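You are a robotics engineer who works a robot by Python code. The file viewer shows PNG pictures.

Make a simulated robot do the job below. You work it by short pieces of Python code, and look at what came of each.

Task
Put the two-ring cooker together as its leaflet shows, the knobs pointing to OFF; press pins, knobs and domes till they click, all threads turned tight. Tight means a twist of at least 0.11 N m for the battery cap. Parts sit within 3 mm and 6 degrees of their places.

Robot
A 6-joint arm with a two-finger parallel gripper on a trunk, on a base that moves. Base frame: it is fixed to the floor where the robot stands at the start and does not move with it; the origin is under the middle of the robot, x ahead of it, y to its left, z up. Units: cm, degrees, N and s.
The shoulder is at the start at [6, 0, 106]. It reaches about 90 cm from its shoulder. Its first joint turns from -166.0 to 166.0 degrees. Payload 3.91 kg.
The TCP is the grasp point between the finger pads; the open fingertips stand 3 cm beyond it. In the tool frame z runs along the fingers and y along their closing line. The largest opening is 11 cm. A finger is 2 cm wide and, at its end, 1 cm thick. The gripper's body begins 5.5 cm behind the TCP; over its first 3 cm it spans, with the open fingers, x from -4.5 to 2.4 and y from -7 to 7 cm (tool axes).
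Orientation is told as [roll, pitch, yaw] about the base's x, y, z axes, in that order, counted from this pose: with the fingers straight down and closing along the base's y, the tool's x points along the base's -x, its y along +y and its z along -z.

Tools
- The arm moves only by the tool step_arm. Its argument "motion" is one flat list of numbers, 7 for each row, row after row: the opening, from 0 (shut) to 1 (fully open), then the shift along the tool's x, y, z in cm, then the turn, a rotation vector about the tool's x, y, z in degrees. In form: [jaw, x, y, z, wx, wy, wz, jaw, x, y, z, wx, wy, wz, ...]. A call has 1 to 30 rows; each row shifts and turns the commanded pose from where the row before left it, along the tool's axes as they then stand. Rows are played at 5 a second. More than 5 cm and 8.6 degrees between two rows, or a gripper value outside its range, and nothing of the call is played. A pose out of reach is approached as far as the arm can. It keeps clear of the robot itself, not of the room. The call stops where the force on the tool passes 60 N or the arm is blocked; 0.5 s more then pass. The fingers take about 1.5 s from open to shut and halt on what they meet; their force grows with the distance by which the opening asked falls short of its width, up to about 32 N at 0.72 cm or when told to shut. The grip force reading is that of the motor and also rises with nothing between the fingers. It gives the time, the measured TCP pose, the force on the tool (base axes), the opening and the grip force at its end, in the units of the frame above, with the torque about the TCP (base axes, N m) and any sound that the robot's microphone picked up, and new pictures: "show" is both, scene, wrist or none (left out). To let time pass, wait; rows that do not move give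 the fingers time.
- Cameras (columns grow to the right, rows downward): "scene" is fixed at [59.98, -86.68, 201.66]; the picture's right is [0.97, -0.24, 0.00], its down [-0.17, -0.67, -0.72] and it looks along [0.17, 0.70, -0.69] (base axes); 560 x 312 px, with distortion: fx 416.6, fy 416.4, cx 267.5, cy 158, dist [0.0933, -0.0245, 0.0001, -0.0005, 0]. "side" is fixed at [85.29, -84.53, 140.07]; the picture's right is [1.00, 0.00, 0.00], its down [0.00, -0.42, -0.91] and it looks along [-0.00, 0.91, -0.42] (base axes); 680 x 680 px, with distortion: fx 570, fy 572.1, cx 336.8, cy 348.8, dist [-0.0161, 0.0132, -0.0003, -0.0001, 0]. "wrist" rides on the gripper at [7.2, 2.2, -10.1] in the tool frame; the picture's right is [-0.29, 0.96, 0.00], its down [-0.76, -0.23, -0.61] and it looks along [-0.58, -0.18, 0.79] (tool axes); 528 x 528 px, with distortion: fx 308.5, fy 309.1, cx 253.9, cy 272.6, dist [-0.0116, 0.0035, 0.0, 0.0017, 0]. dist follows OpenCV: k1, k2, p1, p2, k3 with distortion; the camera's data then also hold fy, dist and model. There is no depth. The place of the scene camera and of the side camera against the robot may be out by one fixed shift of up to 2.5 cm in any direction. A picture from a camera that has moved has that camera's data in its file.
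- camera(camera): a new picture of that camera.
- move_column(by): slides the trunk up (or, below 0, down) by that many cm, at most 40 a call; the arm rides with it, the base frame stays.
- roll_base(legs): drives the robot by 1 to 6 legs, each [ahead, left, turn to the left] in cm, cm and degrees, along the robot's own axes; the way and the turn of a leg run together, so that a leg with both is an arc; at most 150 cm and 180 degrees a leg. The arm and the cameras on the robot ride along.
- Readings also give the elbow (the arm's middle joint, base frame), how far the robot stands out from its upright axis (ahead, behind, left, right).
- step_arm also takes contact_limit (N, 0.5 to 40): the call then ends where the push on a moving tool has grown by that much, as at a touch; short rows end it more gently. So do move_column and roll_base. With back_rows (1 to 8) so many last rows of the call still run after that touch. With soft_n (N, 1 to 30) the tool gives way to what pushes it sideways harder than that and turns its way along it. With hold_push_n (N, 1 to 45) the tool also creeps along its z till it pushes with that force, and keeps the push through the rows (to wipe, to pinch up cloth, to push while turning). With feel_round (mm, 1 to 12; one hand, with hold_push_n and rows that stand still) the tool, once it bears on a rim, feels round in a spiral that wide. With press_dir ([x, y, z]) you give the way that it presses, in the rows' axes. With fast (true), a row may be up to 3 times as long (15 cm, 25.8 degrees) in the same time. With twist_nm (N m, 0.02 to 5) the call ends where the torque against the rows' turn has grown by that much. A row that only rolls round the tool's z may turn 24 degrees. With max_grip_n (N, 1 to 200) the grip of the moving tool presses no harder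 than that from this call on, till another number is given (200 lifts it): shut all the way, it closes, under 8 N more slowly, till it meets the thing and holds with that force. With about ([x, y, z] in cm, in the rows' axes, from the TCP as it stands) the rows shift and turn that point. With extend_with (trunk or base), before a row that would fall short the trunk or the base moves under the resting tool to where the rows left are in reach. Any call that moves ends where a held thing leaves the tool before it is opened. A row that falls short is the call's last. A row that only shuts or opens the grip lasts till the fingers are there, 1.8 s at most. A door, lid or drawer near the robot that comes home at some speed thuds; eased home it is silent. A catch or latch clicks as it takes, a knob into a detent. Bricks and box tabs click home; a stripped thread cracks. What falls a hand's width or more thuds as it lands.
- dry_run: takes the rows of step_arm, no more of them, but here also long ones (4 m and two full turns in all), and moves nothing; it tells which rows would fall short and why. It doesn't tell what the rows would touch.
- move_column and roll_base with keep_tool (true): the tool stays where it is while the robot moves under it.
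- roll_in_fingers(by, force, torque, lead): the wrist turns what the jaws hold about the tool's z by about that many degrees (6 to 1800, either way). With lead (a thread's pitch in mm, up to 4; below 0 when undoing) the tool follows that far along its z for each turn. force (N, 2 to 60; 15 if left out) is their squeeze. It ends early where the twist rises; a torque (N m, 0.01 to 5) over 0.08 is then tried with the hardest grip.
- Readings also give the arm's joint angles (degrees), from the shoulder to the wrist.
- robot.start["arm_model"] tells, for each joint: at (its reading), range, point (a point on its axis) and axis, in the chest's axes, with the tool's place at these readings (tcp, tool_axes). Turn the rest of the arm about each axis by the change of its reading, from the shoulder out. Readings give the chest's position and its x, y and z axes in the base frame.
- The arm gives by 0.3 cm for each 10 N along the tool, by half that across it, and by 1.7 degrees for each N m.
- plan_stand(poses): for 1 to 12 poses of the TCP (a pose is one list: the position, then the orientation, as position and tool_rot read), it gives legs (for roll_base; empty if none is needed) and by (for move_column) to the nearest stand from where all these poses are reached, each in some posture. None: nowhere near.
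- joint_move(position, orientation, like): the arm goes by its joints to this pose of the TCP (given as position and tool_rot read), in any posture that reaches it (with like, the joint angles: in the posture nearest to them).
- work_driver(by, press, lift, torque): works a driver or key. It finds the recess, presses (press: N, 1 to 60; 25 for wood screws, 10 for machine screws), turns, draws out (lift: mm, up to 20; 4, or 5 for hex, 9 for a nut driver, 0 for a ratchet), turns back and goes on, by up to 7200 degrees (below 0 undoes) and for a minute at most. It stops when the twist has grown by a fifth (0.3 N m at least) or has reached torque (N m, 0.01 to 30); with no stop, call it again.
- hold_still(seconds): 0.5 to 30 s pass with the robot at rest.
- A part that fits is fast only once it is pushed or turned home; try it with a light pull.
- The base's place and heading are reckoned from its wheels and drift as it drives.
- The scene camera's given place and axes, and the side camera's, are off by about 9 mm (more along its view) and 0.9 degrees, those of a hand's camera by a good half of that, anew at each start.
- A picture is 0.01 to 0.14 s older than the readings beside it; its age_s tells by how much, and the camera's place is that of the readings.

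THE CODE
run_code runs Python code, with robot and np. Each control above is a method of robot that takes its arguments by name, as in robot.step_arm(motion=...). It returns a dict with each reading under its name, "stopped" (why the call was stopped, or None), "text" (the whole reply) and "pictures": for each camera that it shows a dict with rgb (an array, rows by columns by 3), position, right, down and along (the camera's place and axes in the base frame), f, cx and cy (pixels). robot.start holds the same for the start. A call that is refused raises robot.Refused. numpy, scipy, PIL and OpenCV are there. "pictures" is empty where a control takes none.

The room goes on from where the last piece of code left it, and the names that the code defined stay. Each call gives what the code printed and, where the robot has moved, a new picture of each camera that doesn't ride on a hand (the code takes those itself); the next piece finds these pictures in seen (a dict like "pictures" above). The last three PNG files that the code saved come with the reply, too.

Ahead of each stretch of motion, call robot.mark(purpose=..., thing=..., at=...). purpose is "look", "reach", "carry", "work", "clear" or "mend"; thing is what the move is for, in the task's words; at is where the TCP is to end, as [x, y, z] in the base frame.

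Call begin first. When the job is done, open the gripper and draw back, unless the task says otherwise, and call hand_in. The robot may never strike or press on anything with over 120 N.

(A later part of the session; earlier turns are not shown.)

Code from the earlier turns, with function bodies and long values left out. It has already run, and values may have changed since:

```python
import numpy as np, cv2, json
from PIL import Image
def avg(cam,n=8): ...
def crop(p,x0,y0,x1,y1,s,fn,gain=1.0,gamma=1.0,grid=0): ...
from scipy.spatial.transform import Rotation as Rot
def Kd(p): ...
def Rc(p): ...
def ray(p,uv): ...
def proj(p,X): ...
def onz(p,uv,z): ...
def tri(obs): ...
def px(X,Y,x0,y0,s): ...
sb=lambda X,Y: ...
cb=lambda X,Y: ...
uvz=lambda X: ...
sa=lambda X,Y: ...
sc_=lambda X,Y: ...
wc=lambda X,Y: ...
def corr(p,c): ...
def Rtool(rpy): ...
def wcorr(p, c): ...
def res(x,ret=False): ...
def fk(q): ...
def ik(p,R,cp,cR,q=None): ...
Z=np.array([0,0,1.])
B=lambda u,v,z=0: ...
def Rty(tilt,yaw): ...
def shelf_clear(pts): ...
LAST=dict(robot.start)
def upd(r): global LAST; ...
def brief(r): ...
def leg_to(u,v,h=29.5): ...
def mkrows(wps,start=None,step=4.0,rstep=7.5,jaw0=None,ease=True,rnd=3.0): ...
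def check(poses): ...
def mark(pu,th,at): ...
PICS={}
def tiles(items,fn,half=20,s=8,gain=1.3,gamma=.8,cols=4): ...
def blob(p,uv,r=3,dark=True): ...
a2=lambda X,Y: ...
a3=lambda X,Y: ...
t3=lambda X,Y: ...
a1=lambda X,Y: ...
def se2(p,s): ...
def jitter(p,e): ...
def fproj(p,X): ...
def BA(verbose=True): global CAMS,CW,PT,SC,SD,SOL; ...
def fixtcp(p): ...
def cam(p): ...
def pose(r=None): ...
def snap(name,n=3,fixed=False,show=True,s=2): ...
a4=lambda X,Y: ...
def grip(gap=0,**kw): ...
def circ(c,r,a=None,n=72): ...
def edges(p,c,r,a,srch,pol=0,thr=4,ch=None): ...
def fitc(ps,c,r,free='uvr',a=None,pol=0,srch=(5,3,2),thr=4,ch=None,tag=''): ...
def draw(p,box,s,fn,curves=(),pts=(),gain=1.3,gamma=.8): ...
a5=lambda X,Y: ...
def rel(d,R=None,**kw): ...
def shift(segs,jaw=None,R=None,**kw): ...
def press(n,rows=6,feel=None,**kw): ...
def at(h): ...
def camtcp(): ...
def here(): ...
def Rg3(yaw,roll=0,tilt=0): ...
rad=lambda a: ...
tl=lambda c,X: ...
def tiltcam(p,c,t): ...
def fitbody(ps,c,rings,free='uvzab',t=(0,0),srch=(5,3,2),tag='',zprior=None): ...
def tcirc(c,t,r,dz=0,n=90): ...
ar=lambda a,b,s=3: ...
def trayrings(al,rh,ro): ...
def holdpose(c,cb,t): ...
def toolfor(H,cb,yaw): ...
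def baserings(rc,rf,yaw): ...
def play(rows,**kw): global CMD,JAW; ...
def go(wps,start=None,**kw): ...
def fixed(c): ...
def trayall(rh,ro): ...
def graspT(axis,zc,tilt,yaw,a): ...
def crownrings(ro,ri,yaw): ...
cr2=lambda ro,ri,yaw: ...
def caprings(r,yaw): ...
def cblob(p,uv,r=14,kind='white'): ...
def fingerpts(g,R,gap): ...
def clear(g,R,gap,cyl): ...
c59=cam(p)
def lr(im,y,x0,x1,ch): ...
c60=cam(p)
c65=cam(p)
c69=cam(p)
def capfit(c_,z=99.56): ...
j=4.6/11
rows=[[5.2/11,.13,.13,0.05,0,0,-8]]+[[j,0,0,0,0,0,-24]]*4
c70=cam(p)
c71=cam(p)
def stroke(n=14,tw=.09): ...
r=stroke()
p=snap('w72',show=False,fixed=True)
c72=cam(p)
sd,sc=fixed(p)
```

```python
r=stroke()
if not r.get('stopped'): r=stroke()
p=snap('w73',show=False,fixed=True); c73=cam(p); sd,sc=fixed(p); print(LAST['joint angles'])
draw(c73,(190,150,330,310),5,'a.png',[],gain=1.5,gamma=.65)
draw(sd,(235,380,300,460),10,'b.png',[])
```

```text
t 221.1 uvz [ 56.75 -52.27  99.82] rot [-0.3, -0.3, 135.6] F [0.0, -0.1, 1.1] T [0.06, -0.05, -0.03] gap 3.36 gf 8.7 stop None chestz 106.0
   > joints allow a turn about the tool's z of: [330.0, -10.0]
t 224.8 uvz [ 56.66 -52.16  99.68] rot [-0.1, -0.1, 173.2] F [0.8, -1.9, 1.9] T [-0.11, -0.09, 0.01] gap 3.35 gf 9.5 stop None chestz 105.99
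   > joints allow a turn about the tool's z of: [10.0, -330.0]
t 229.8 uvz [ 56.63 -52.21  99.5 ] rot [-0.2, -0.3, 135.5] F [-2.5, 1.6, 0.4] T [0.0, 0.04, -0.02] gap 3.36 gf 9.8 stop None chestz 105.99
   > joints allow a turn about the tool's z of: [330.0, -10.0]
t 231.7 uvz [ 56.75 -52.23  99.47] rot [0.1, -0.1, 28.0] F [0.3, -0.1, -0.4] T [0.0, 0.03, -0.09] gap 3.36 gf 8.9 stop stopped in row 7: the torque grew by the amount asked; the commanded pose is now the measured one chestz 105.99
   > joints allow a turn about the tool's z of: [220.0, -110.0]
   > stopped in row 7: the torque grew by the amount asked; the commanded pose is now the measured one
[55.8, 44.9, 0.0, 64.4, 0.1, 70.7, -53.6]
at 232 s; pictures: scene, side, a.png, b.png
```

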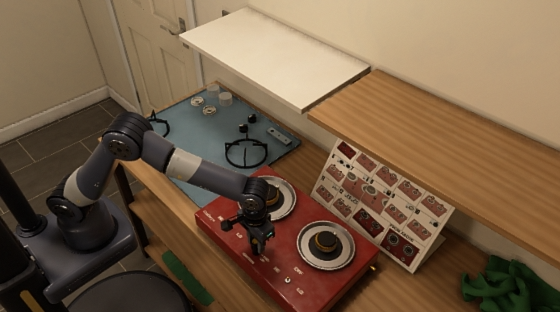

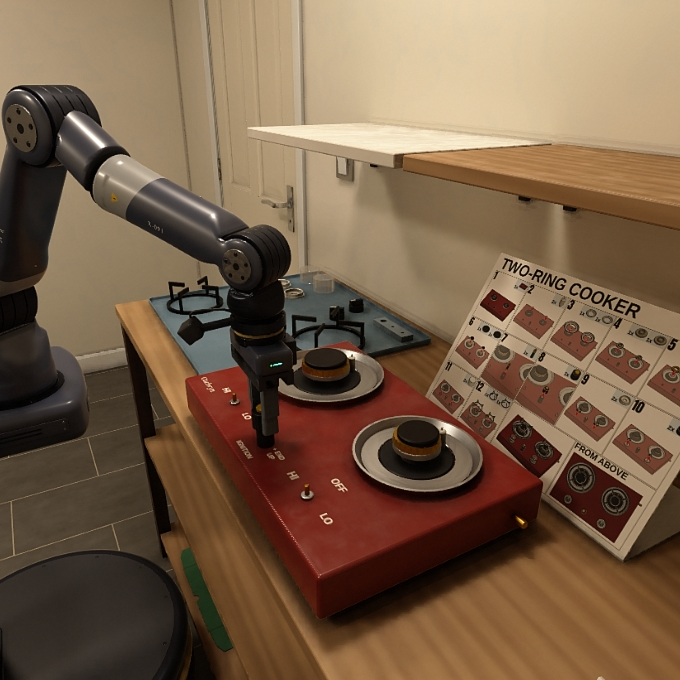

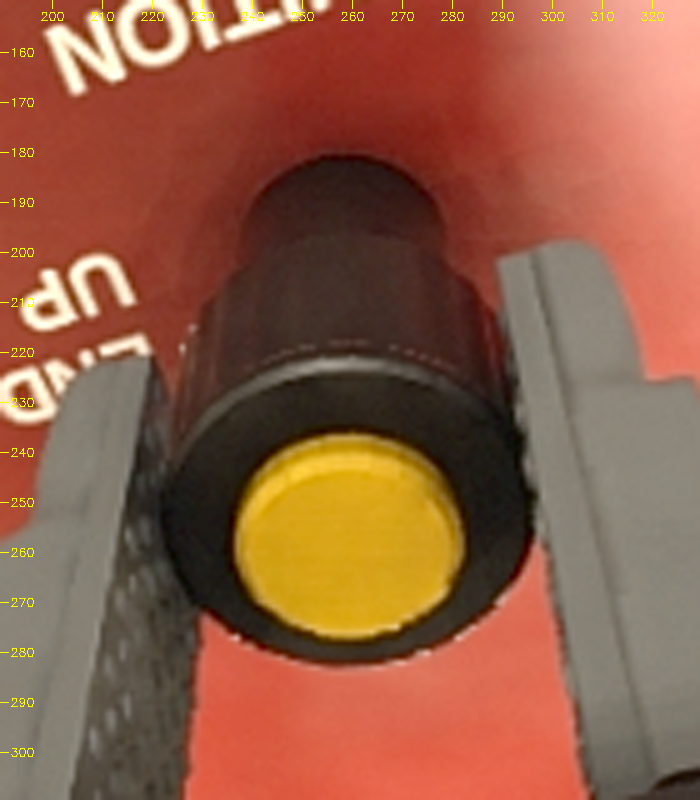

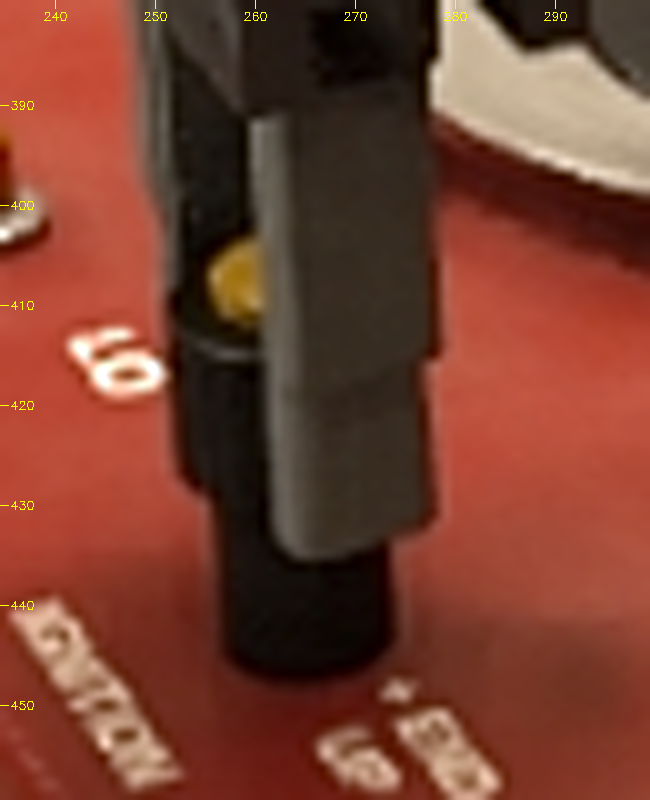

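```python
r=play([[0,0,0,0,0,0,1.2]]*20,twist_nm=.24)
print(r['wrist_torque'] if 'wrist_torque' in r else r['text'], LAST['joint angles'])
print([robot.camera(camera='wrist').get('wrist_torque') for _ in range(2)])
```

```text
t 239.5 uvz [ 56.84 -52.39  99.39] rot [0.0, -0.1, 4.4] F [1.5, -2.9, -0.5] T [-0.02, 0.0, 0.2] gap 3.33 gf 9.9 stop None chestz 105.99
   > joints allow a turn about the tool's z of: [200.0, -140.0]
[-0.02, 0.0, 0.2] [55.8, 44.9, 0.0, 64.4, 0.1, 70.7, -30.0]
[None, None]
at 239 s; pictures: scene, side
```

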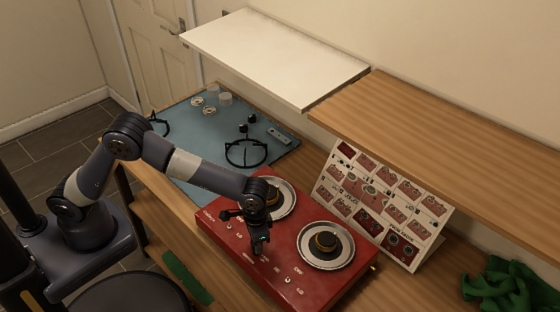

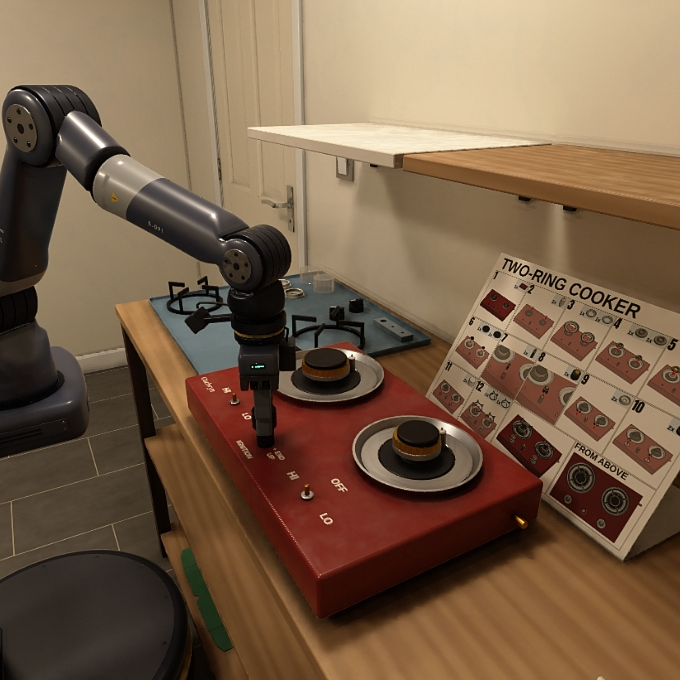

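```python
mark('clear','battery cap',list(here()[0]+Z*5))
r=grip(5.0)
p=snap('w74',show=False,fixed=True)
for k in PICS:
    try:
        q_=cam(PICS[k]); X=B(93.7,19.2,87); d=(X-q_['position'])@q_['along']; q=fproj(q_,X)[0]
        if d>0 and 0<q[0]<528 and 0<q[1]<330: print(k,round(d,1),q.round())
    except Exception as e: pass
```

```text
t 240.0 uvz [ 56.81 -52.36  99.42] rot [0.1, 0.0, 4.0] F [0.1, 0.6, -0.1] T [-0.01, 0.0, -0.01] gap 5.04 gf 0.0 stop None chestz 105.99
   > mean force: [0.22, -0.86, 0.04]
   > joints allow a turn about the tool's z of: [200.0, -140.0]
w1 50.9 [505. 271.]
w28 27.5 [468. 291.]
w29 22.3 [506. 324.]
w32 25.3 [357. 313.]
w36 24.2 [225. 291.]
w37 21.9 [219. 326.]
w40 21.4 [ 86. 258.]
w41 16.8 [ 23. 272.]
w44 19.1 [392. 197.]
w45 16.8 [415. 221.]
w49 17.5 [413.  77.]
at 240 s; pictures: scene, side
```

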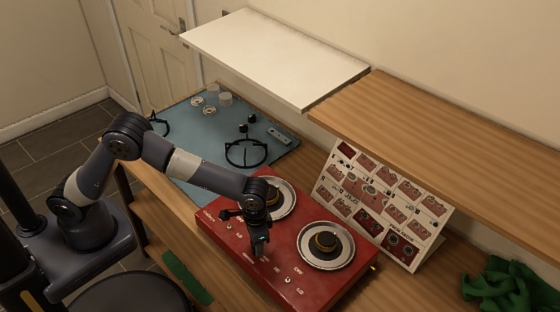

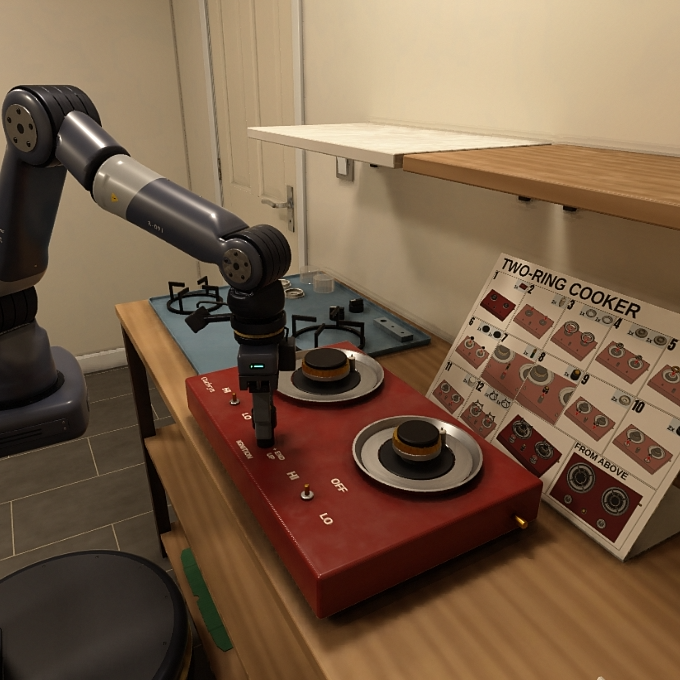

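```python
c44=cam(PICS['w44']); c49=cam(PICS['w49']); c45=cam(PICS['w45']); c32=cam(PICS['w32'])
def bz(c): return [circ(c+Z*1.1,2.7),circ(c,3.0)]
draw(c44,(320,130,528,290),5,'a.png',bz(B(93.7,19.2,86.3))+bz(B(93.7,28.2,86.3)),gain=1.1,gamma=1)
draw(c49,(330,0,528,190),5,'b.png',bz(B(93.7,19.2,86.3))+bz(B(93.7,28.2,86.3)),gain=1.1,gamma=1)
crop(c59,120,190,200,260,10,'c.png',1.1,1,10)
```

```text
at 240 s; pictures: a.png, b.png, c.png
```

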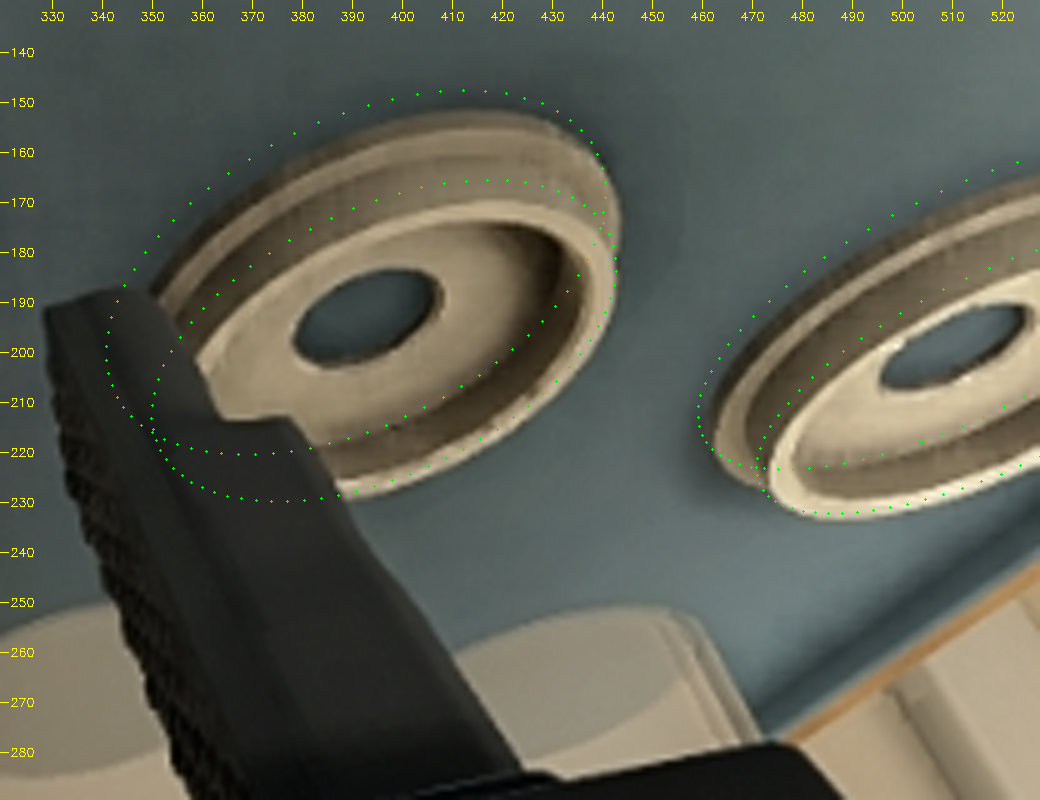

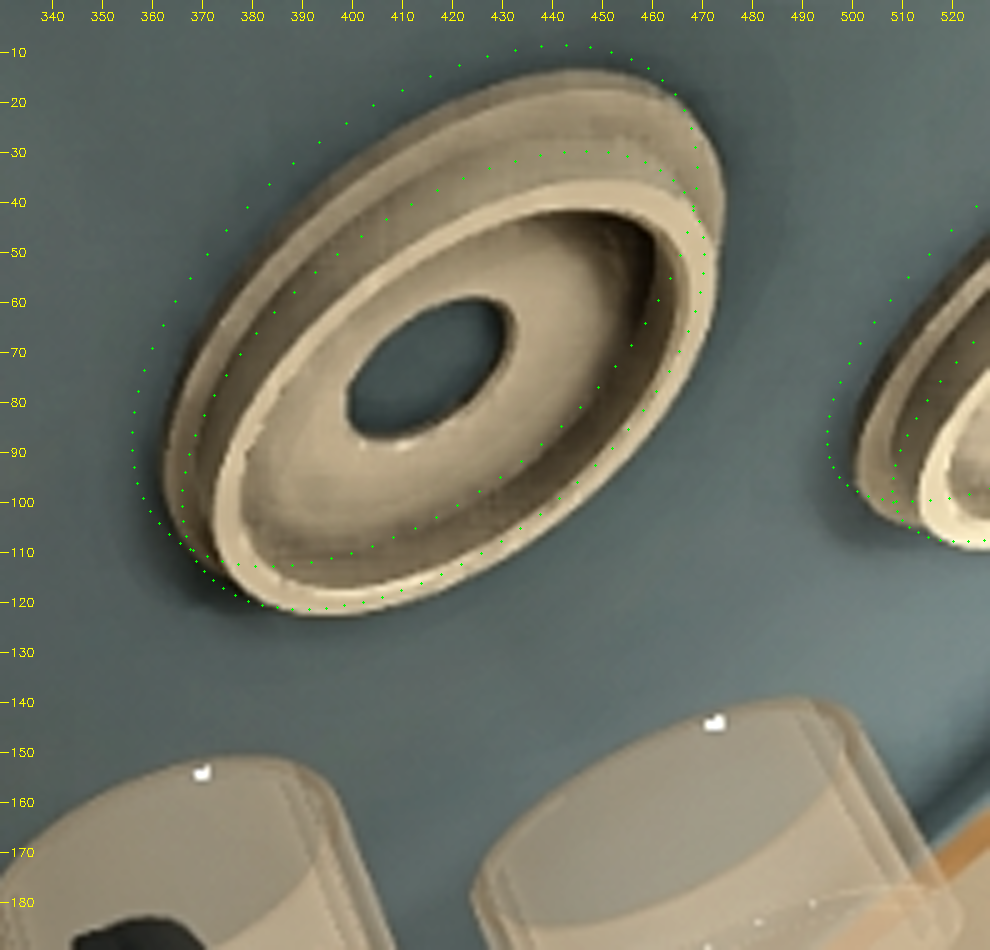

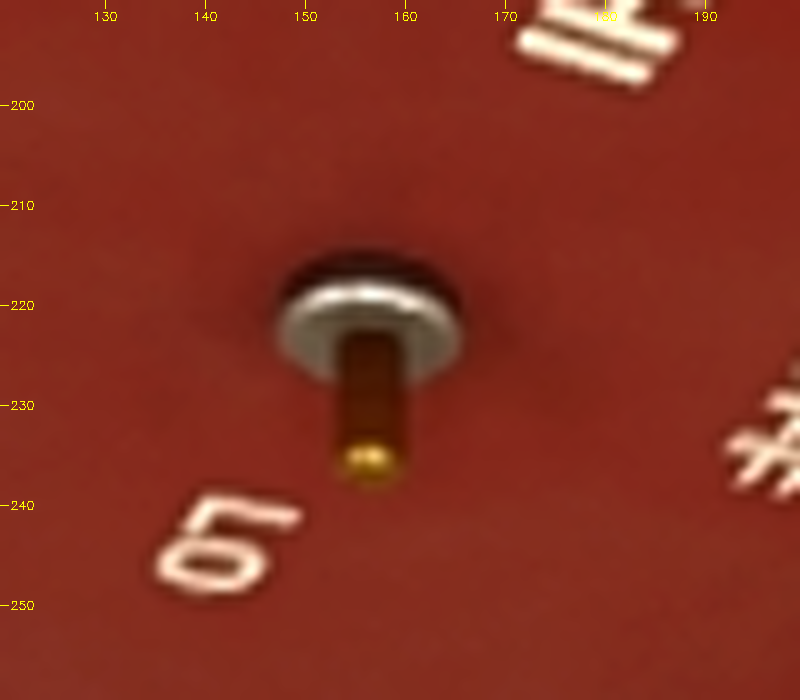

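```python
aa=np.r_[ar(-100,60)]
t1,r1=fitc([c44,c49,c45],B(93.95,19.3,87.4),2.55,'uvzr',a=ar(-60,110),pol=-1,tag='rim outer')
t2,r2=fitc([c44,c49],B(93.95,19.3,87.4),2.25,'uvzr',a=ar(0,230),pol=1,tag='rim inner',srch=(3,2,1.5))
t3_,r3=fitc([c44,c49],B(93.95,19.3,86.4),.9,'uvzr',pol=1,tag='hole')
t4,r4=fitc([c44,c49],B(93.95,19.3,86.3),2.9,'uvr',a=ar(130,270),pol=-1,tag='foot')
t5,r5=fitc([c44],B(93.95,28.3,86.4),.9,'uvr',pol=1,tag='hole2')
t6,r6=fitc([c44,c49],B(93.95,28.3,86.3),r4,'uv',a=ar(190,290),pol=-1,tag='foot2')
draw(c49,(330,0,528,190),5,'b.png',[circ(t1,r1),circ(t2,r2),circ(t3_,r3),circ(t4,r4)],gain=1.1,gamma=1)
for k in list(PICS)[50:]:
    q_=cam(PICS[k])
    for nm,X in(('L',B(56.66,-39.78,93.7)),('R',B(56.92,-65.11,93.7))):
        d=(X-q_['position'])@q_['along']; q=fproj(q_,X)[0]
        if d>0 and 10<q[0]<518 and 10<q[1]<330: print(k,nm,round(d,1),q.round())
```

```text
fit rim outer [93.94 19.61 87.36  2.62] n 145 med 0.21
fit rim inner [94.21 19.85 86.95  2.34] n 142 med 0.2
fit hole [94.2  19.85 86.13  0.9 ] n 240 med 0.27
fit foot [94.15 19.78 86.3   3.04] n 87 med 0.18
fit hole2 [94.03 28.63 86.4   0.86] n 120 med 0.19
fit foot2 [94.14 28.97 86.3   3.04] n 37 med 0.32
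w59 R 27.4 [158. 221.]
w60 R 25.8 [158. 260.]
w61 R 25.8 [157. 260.]
w65 R 26.8 [155. 228.]
w66 R 26.0 [155. 249.]
w67 R 26.0 [155. 249.]
w68 R 25.9 [155. 252.]
w69 L 16.2 [487. 129.]
w69 R 20.9 [ 79. 246.]
w71 L 24.6 [162. 312.]
w72 L 24.3 [162. 317.]
w73 L 15.3 [497. 130.]
w73 R 20.3 [ 73. 260.]
w74 L 12.7 [484.  19.]
w74 R 23.4 [133. 310.]
at 240 s; pictures: b.png
```

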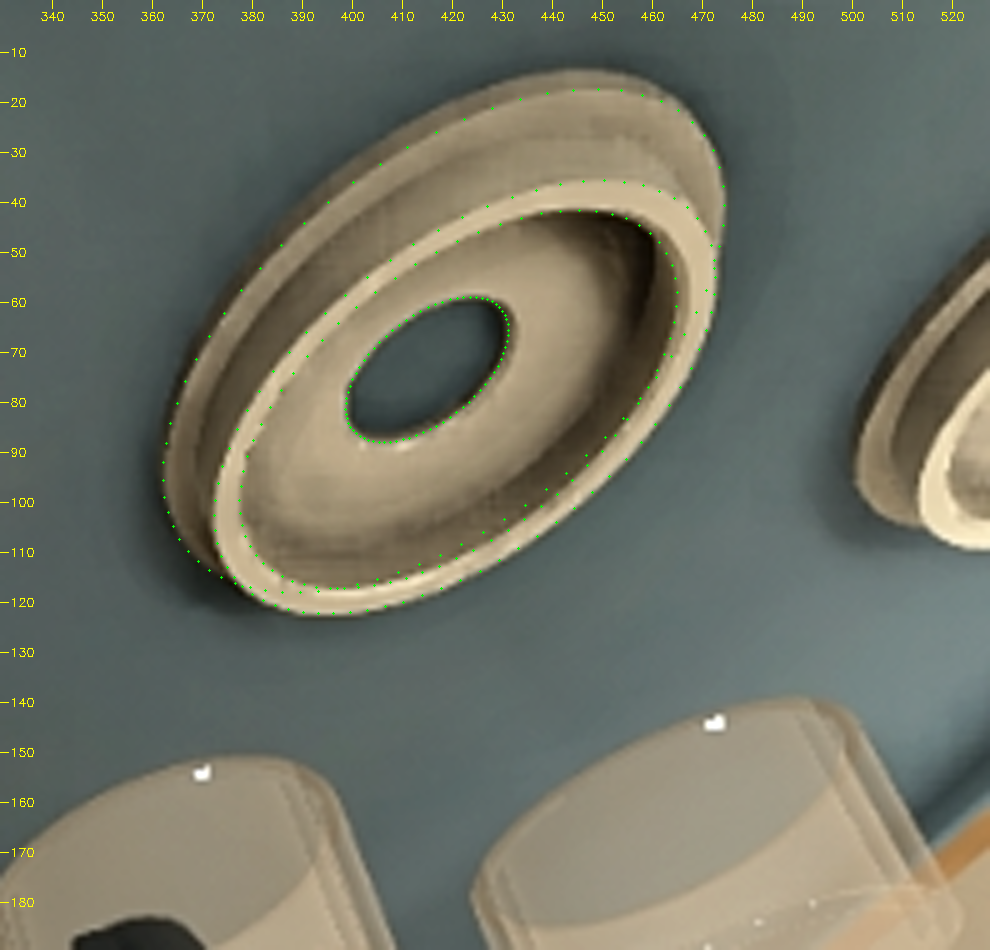

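```python
c74=cam(PICS['w74'])
a=crop(c69,455,95,528,175,7,'a.png',1.1,1,10); b=crop(c73,455,95,528,175,7,'a.png',1.1,1,10); c=crop(c74,455,0,528,80,7,'a.png',1.1,1,10)
Image.fromarray(np.hstack([a,b,c])).save('a.png')
a=crop(c69,45,215,118,295,7,'b.png',1.1,1,10); b=crop(c73,35,230,108,310,7,'b.png',1.1,1,10); c=crop(c74,100,280,173,360,7,'b.png',1.1,1,10)
Image.fromarray(np.hstack([a,b,c])).save('b.png')
SL,rl=fitc([c69,c73,c74],B(56.66,-39.78,93.7),.8,'uvzr',ch=[0,1,1],pol=-1,tag='L collar')
SR,rr=fitc([c69,c73,c74,c59,c65,c60],B(56.92,-65.11,93.7),.8,'uvzr',ch=[0,1,1],pol=-1,tag='R collar')
```

```text
fit L collar [ 56.68 -39.67  93.56   0.7 ] n 248 med 0.57
fit R collar [ 56.72 -64.88  94.07   0.77] n 650 med 0.41
at 240 s; pictures: a.png, b.png
```

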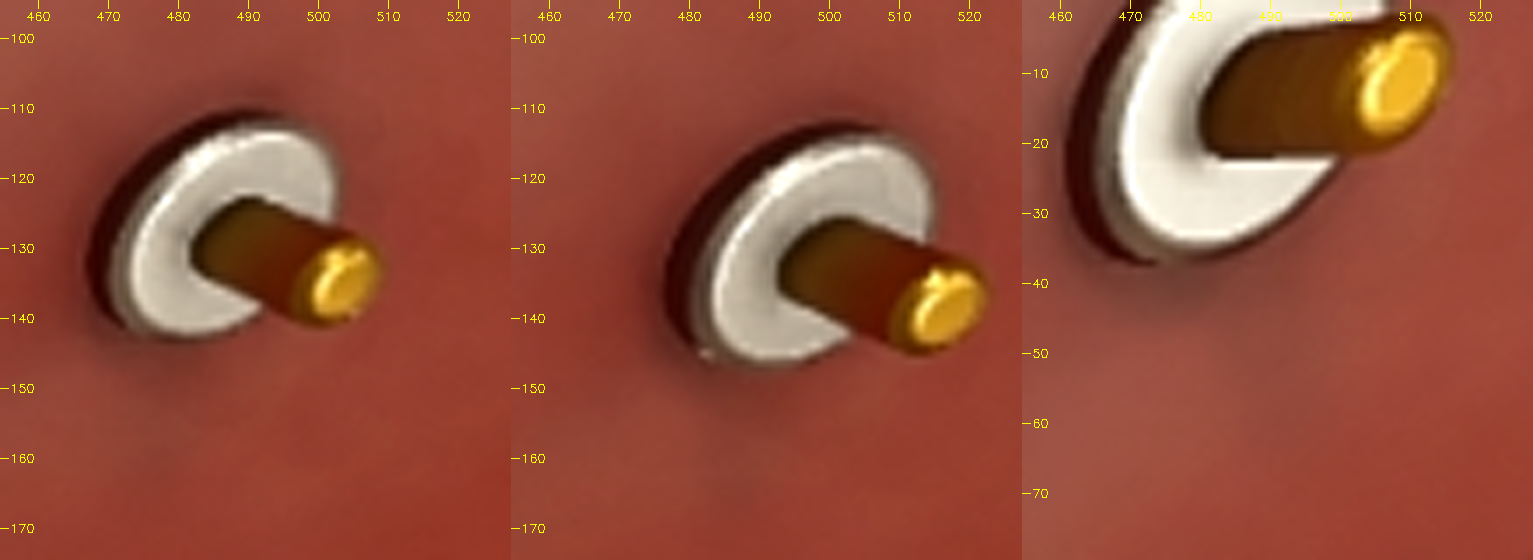

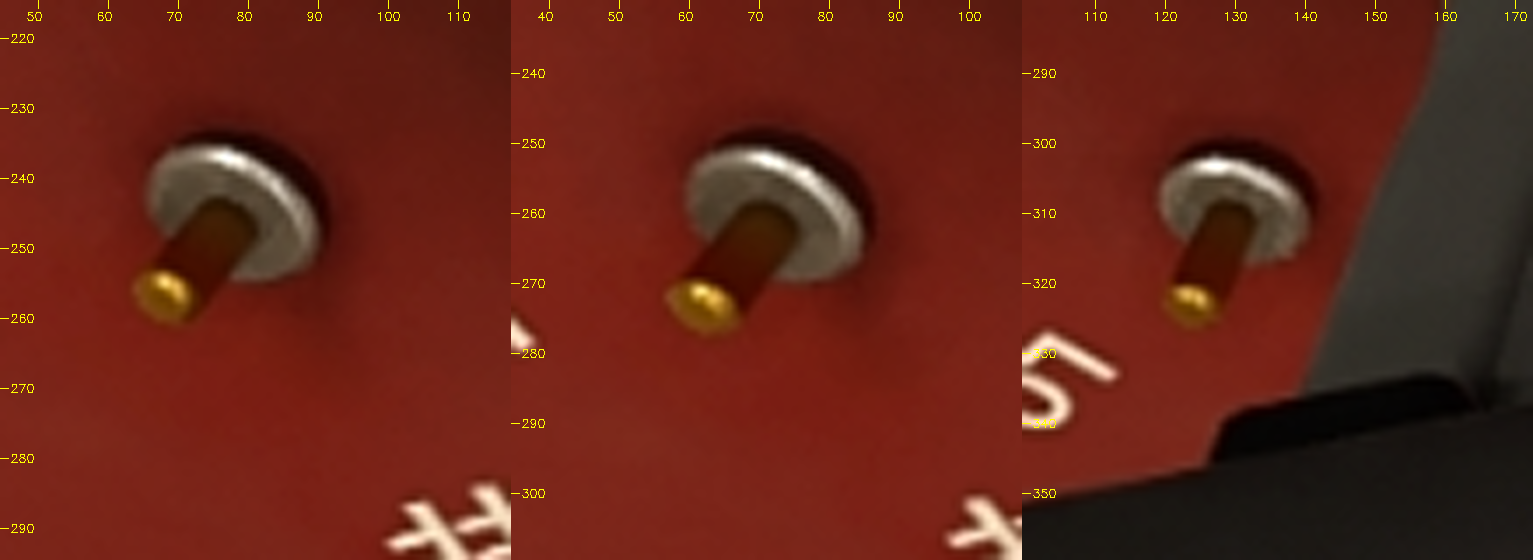

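```python
BZ1=B(94.0,19.6,86.3); BZ2=B(94.0,28.6,86.3)
g,R=graspT(BZ1,86.7,16,21,.6); print(uvz(g),check([(g,R)]))
pre=g-R[:,2]*2.6
CMD=here()
wps=[(CMD[0]+Z*5,None,5),(B(64,-30,104),Rg3(-14,0,4),5.6),(B(80,3,98.5),Rg3(10,0,12),6.8),(pre+B(-2.5,-2,1.8),R,6.8),(pre,R,6.8)]
go(wps,dry=True)
mark('reach','bezel',list(g))
r=go(wps)
p=snap('w75',fixed=True,show=False); c75=cam(p); sd,sc=fixed(p)
def bezfit(c_,c,free='uv'):
    az=np.degrees(np.arctan2(*uvz(c_['position']-c)[1::-1]))
    t1,r1=fitc(c_,c+Z*1.05,2.6,free,a=ar(az+100,az+260),pol=-1,tag='rim outer far')
    t3_,r3=fitc(c_,c+Z*.1,.87,free,pol=1,tag='hole')
    t2,r2=fitc(c_,t1,2.3,free,a=ar(0,360),tag='rim inner',srch=(2.5,2,1.5))
    return [circ(t1,r1),circ(t3_,r3),circ(t2,r2)],t1,t3_
cv,t1,t3_=bezfit(c75,BZ1,'uvr')
draw(c75,(150,90,380,290),4,'a.png',cv,gain=1.1,gamma=1)
draw(sd,(235,380,300,460),10,'b.png',[circ(B(56.78,-52.27,98.9),1.7)])
```

```text
[93.53 19.42 89.85] (np.float64(9.450736970664169), np.float64(2.1264075601875685e-14), np.float64(22.065855221821465), array([-21.2 ,  76.43,  22.07,  -0.35,  65.52,   1.05]))
rows 23 shelf 4.2 ikerr 0.00 minq3 25 q [-21.21  72.8   25.12  -0.36  66.1    1.06]
rows 23 shelf 4.2 ikerr 0.00 minq3 25 q [-21.21  72.8   25.12  -0.36  66.1    1.06]
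t 245.7 uvz [92.77 19.22 92.21] rot [0.0, -15.9, 50.6] F [0.7, -0.2, 0.8] T [0.01, 0.02, 0.02] gap 6.81 gf 0.1 stop None chestz 106.01
   > joints allow a turn about the tool's z of: [170.0, -170.0]
   miss [-0.12  0.05 -0.18] [-0.14  0.09  0.1 ]
fit rim outer far [93.64 19.41 87.35  2.6 ] n 54 med 0.13
fit hole [93.69 19.43 86.4   0.88] n 120 med 0.23
fit rim inner [93.56 19.4  87.35  2.27] n 118 med 0.19
at 246 s; pictures: scene, side, a.png, b.png
```

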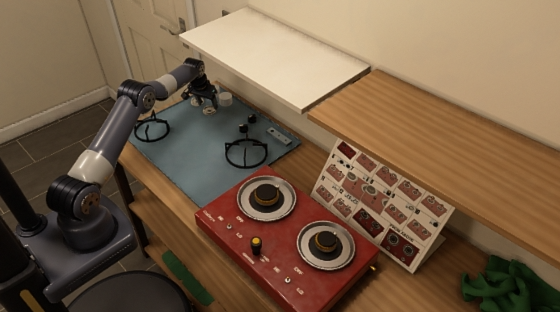

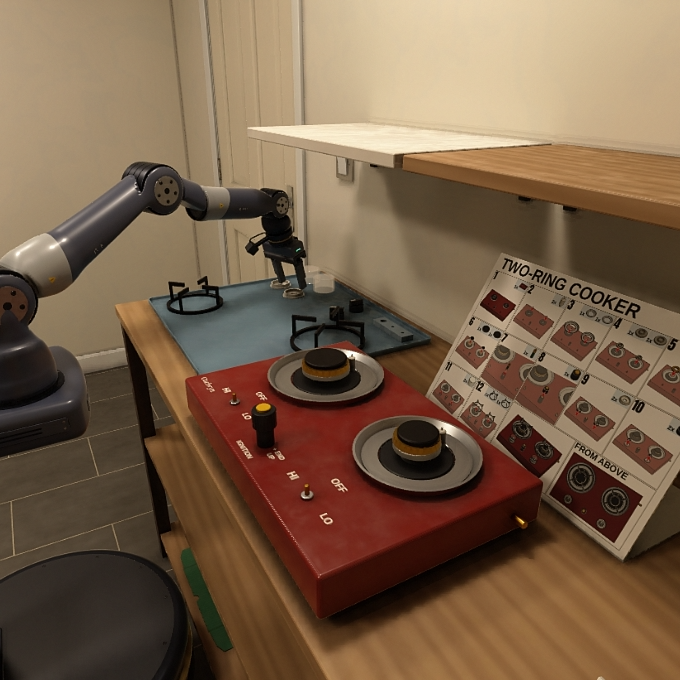

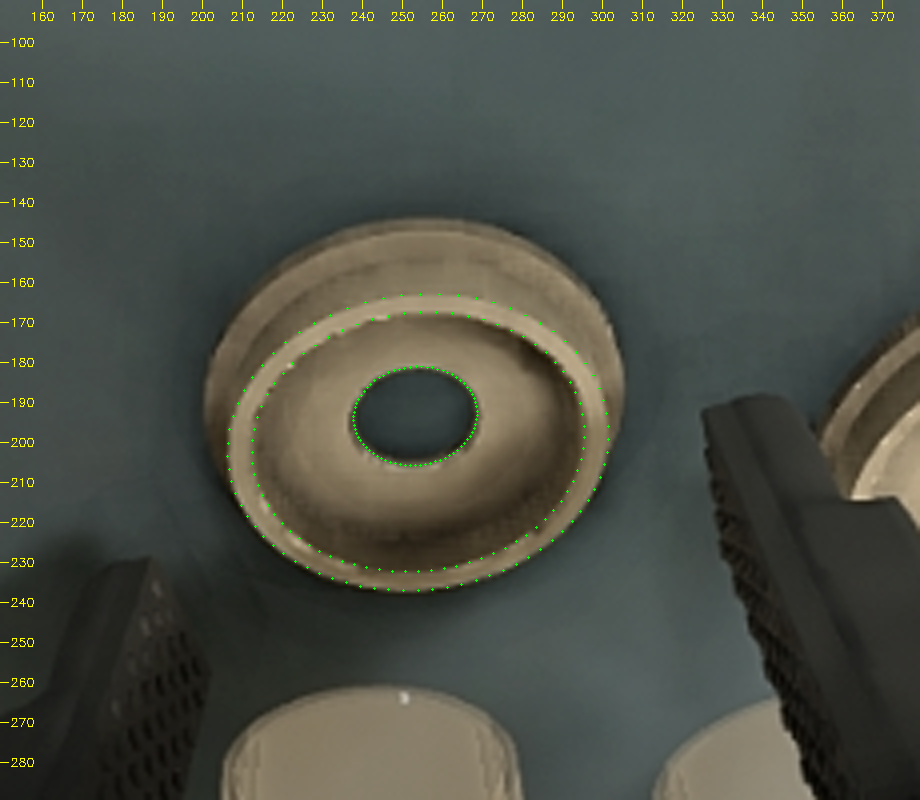

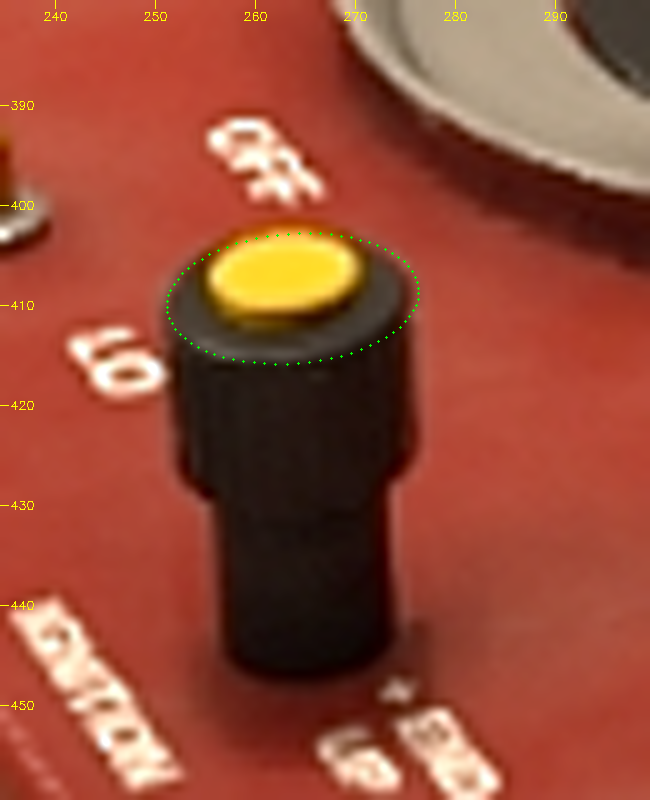

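```python
BZ1=B(93.62,19.41,86.3)
g,R=graspT(BZ1,86.72,16,21,.6)
d=g-here()[0]; print(uvz(d))
r=shift([(d*[.8,.8,.6],1),(d*[.2,.2,.4],1)],jaw=6.5)
p=snap('w76',show=False); c76=cam(p)
cv,t1,t3_=bezfit(c76,BZ1,'uvr'); print(tl(c76,t1))
if abs(tl(c76,t1)[1])<.3:
    r=grip(0,max_grip_n=20)
    p=snap('w77',show=False); c77=cam(p)
    a=draw(c76,(160,130,360,290),3,'a.png',cv,gain=1.1,gamma=1); b=crop(c77,160,130,360,290,3,'a.png',1.1,1,10)
    Image.fromarray(np.hstack([a,b])).save('a.png')
```

```text
[ 0.41  0.02 -2.3 ]
t 246.6 uvz [93.27 19.22 90.11] rot [0.0, -15.8, 50.6] F [-0.4, 0.2, 0.1] T [-0.01, -0.01, 0.0] gap 6.54 gf 0.1 stop None chestz 106.02
   > joints allow a turn about the tool's z of: [170.0, -170.0]
fit rim outer far [93.86 19.58 87.35  2.64] n 54 med 0.14
fit hole [93.9  19.61 86.4   0.89] n 120 med 0.18
fit rim inner [93.77 19.57 87.35  2.3 ] n 113 med 0.2
[0.18 0.08 2.82]
t 247.7 uvz [93.29 19.21 90.09] rot [0.1, -15.9, 50.6] F [-0.3, -0.8, 0.3] T [-0.03, 0.01, -0.02] gap 5.11 gf 17.6 stop None chestz 106.01
   > mean force: [0.07, 0.33, 0.35]
   > joints allow a turn about the tool's z of: [170.0, -170.0]
at 248 s; pictures: scene, side, a.png
```

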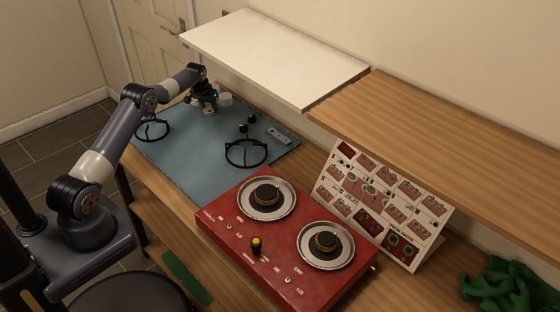

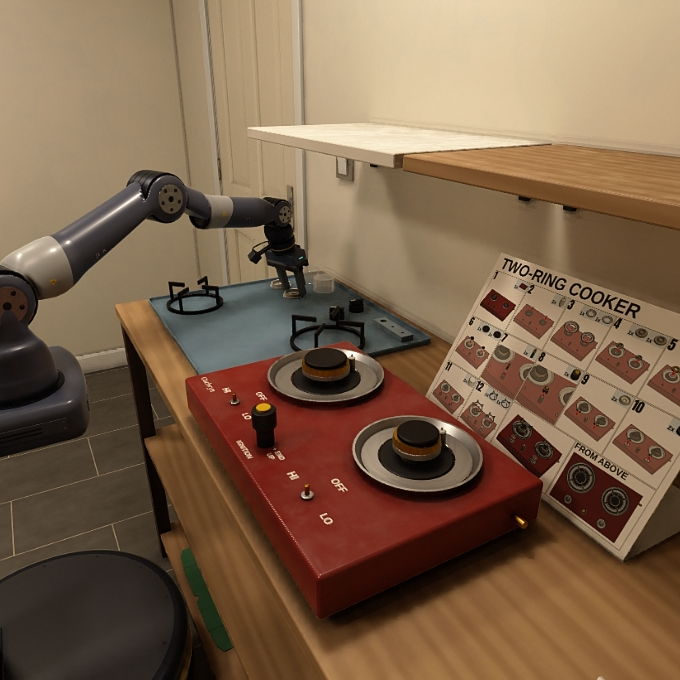

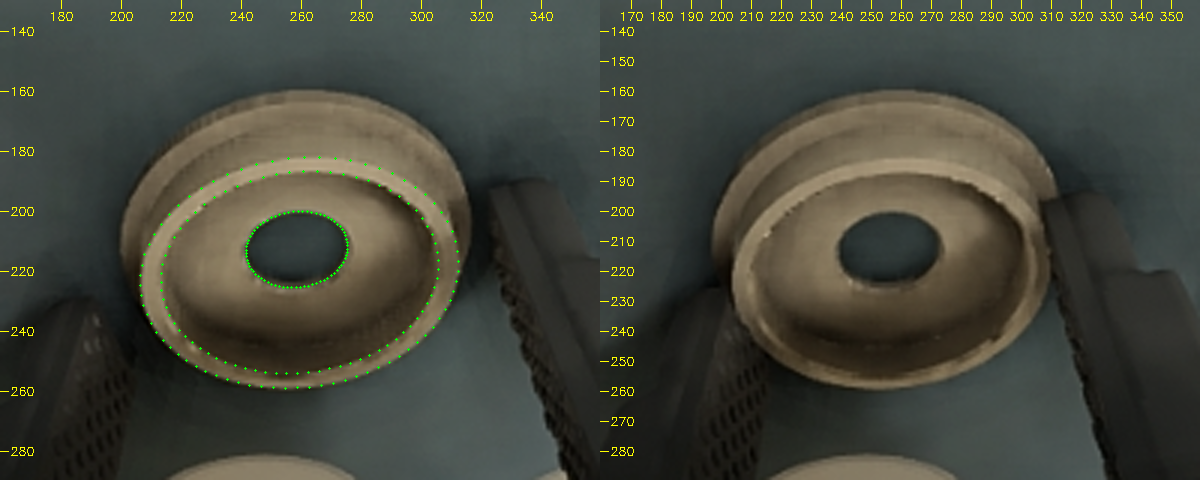

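```python
def bezrings(c_,c):
    az=np.degrees(np.arctan2(*uvz(c_['position']-c)[1::-1]))
    return [(0,2.6,1.05,ar(az+130,az+230),0,None),(0,2.28,1.05,ar(az-80,az+80),1,None),(0,.88,.1,ar(0,360,4),0,None)]
cb,t=fitbody([c77],B(93.82,19.52,86.35),bezrings(c77,B(93.82,19.52,86.35)),'uvz',srch=(4,2,1.5)); print(tl(c77,cb))
H=holdpose(c77,cb,(0,0))
SR=B(56.85,-65.0,93.3); SL=B(56.66,-39.72,93.3)
g,R=toolfor(H,SR+Z*2.6,-68); print(uvz(g))
CMD=here(); Rz=lambda a:Rot.from_euler('z',a,degrees=True).as_matrix()
wps=[(CMD[0]+B(-.5,-.2,3.5),None,0),(B(84,6,99),Rz(-8)@CMD[1],0),(B(68,-28,104.5),Rz(-35)@CMD[1],0),(B(63,-52,105),Rz(-57)@CMD[1],0),(g+B(1,2,3),R,0),(g,R,0)]
go(wps,dry=True,step=4.4)
rows,poses=mkrows(wps,start=CMD,step=4.4)
for p_,R_ in poses: print(uvz(p_+R_@H[0]))
```

```text
body  [93.88 19.36 86.26  0.    0.  ] n 145 med 0.23
[ 0.5  -0.03  3.76]
[ 56.49 -64.59  99.66]
rows 24 shelf 2.9 ikerr 0.00 minq3 25 q [ 63.74  53.25  50.37   5.15  61.27 -18.01]
[93.54 19.24 88.4 ]
[91.82 16.9  90.74]
[89.55 13.53 92.14]
[87.28 10.17 93.55]
[85.05  6.75 94.88]
[83.11  3.03 95.73]
[81.31 -0.83 96.36]
[79.5  -4.7  96.98]
[77.7  -8.56 97.6 ]
[ 75.89 -12.43  98.22]
[ 74.08 -16.3   98.84]
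[ 72.27 -20.16  99.46]
[ 70.46 -24.03 100.08]
[ 68.78 -27.94 100.62]
[ 67.7  -32.1  100.82]
[ 66.81 -36.33 100.91]
[ 65.92 -40.55 101.  ]
[ 65.03 -44.78 101.09]
[ 64.14 -49.   101.17]
[ 62.93 -53.09 100.99]
[ 61.05 -56.89 100.24]
[ 59.08 -60.65  99.42]
[ 57.42 -63.85  97.61]
[ 56.85 -65.    95.9 ]
at 248 s; pictures: none, as the robot has not moved
```

```python
mark('carry','bezel',list(g-Z*2.6))
r=go(wps,step=4.4)
p=snap('w78',fixed=True,show=False); c78=cam(p); sd,sc=fixed(p); print(at(H[0]))
bb=c78['tcp']+c78['R']@H[0]
cb,t=fitbody([c78],bb,bezrings(c78,bb),'uv',srch=(4,2,1.5)); print(tl(c78,cb))
draw(c78,(180,120,340,280),6,'a.png',[circ(cb+Z*1.05,2.6),circ(cb+Z*.1,.88),circ(SR,.8),circ(SR+Z*1.8,.3)],gain=1.1,gamma=1)
draw(sd,(270,440,345,515),10,'b.png',[circ(cb,3),circ(SR,.8)])
```

```text
rows 24 shelf 2.9 ikerr 0.00 minq3 25 q [ 63.74  53.25  50.37   5.15  61.27 -18.01]
t 253.4 uvz [ 56.23 -64.46  99.64] rot [0.5, -15.7, -17.4] F [-0.3, 0.1, -0.8] T [0.0, 0.02, 0.01] gap 5.11 gf 17.8 stop None chestz 105.98
   > joints allow a turn about the tool's z of: [190.0, -150.0]
   miss [-0.3   0.19 -0.02] [0.38 0.01 0.03]
[ 56.56 -64.78  95.88]
body  [ 56.48 -64.72  95.88   0.     0.  ] n 160 med 0.5
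[ 0.52 -0.07  3.76]
at 253 s; pictures: scene, side, a.png, b.png
```

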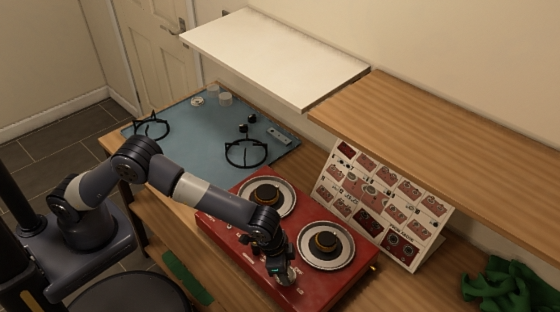

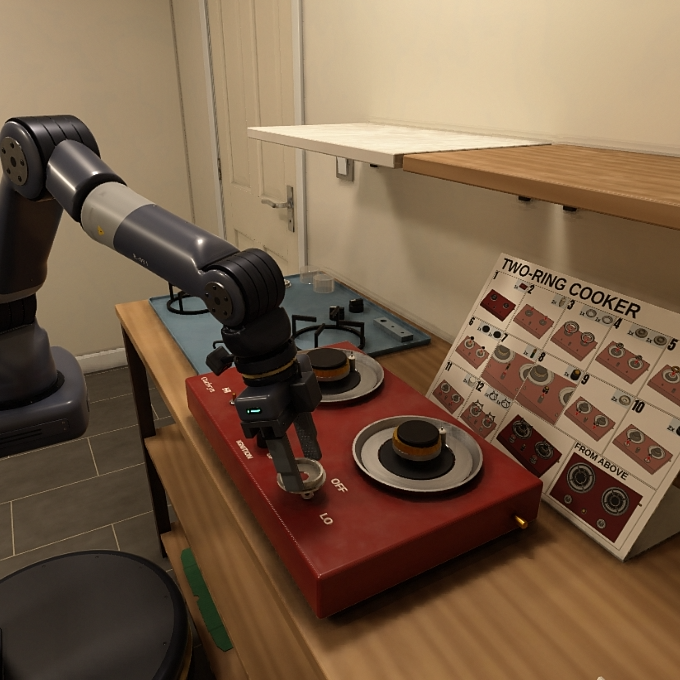

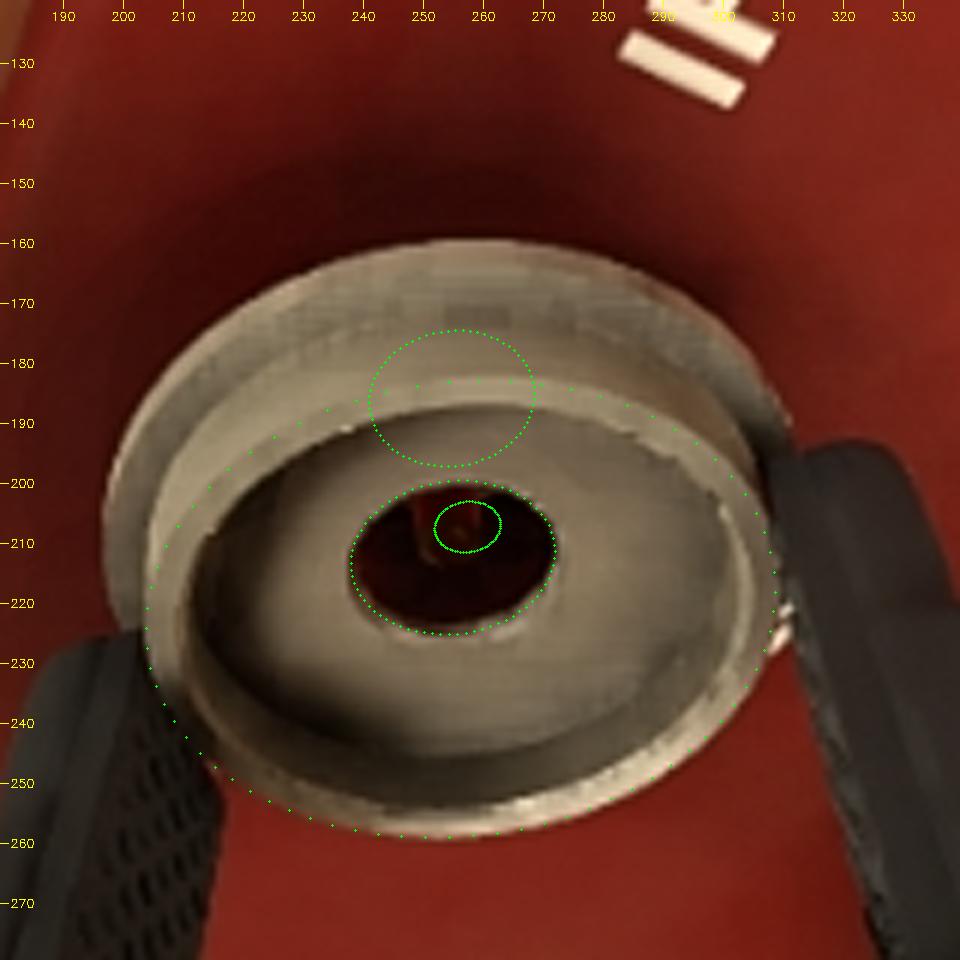

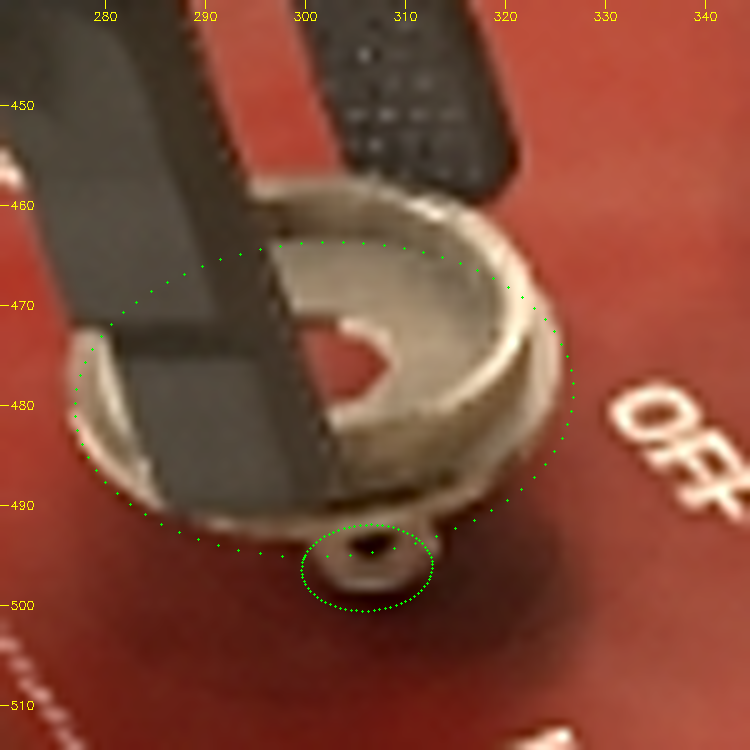

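```python
def offs(obs):
    "obs: (camera, held px, held z, target px, target z) -> horizontal shift, from the across-view parts only"
    A=[];b=[]
    for c_,hp,hz,tp,tz in obs:
        h=onz(c_,np.array(hp,float),hz) if len(hp)==2 else np.array(hp); t=onz(c_,np.array(tp,float),tz) if len(tp)==2 else np.array(tp)
        w=(t-c_['position'])[:2]; w/=np.linalg.norm(w); n=np.array([-w[1],w[0]]); A.append(n); b.append((t-h)[:2]@n); print('  held',uvz(h),'target',uvz(t),'across',round(b[-1],2),'along',round((t-h)[:2]@w,2))
    d=np.r_[np.linalg.lstsq(np.array(A),np.array(b),rcond=None)[0],0]; print('  shift',uvz(d)); return d
crop(c78,235,192,278,230,18,'a.png',3,.7,10)
d=offs([(c78,cb,0,(254.2,209.3),95.1),(sd,(301.0,477.5),96.1,(306.5,494),93.75)])
```

```text
held [ 56.48 -64.72  95.88] target [ 56.75 -65.19  95.1 ] across -0.02 along 0.54
  held [ 56.37 -64.68  96.1 ] target [ 56.83 -65.13  93.75] across -0.61 along -0.21
  shift [ 0.38 -0.64  0.  ]
at 253 s; pictures: a.png
```

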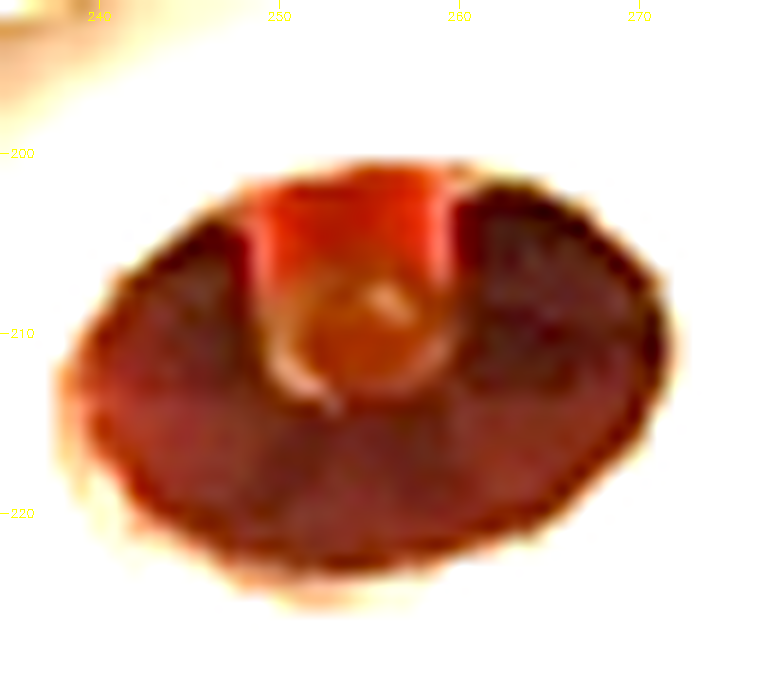

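```python
r=shift([(B(.36,-.61,-.4),1),(B(0,0,-1.3),2)],contact_limit=3)
p=snap('w79',fixed=True,show=False); c79=cam(p); sd,sc=fixed(p); print(at(H[0]))
bb=c79['tcp']+c79['R']@H[0]
draw(c79,(215,175,300,250),11,'a.png',[],gain=1.5,gamma=.8)
draw(sd,(270,450,345,525),10,'b.png',[circ(bb+Z*.2,3),circ(SR,.8)])
```

```text
t 254.8 uvz [ 56.63 -65.09  97.81] rot [0.5, -15.7, -17.4] F [1.5, -0.4, 0.0] T [-0.02, -0.02, 0.02] gap 5.11 gf 17.0 stop None chestz 105.98
   > joints allow a turn about the tool's z of: [190.0, -150.0]
[ 56.99 -65.48  94.1 ]
at 255 s; pictures: scene, side, a.png, b.png
```

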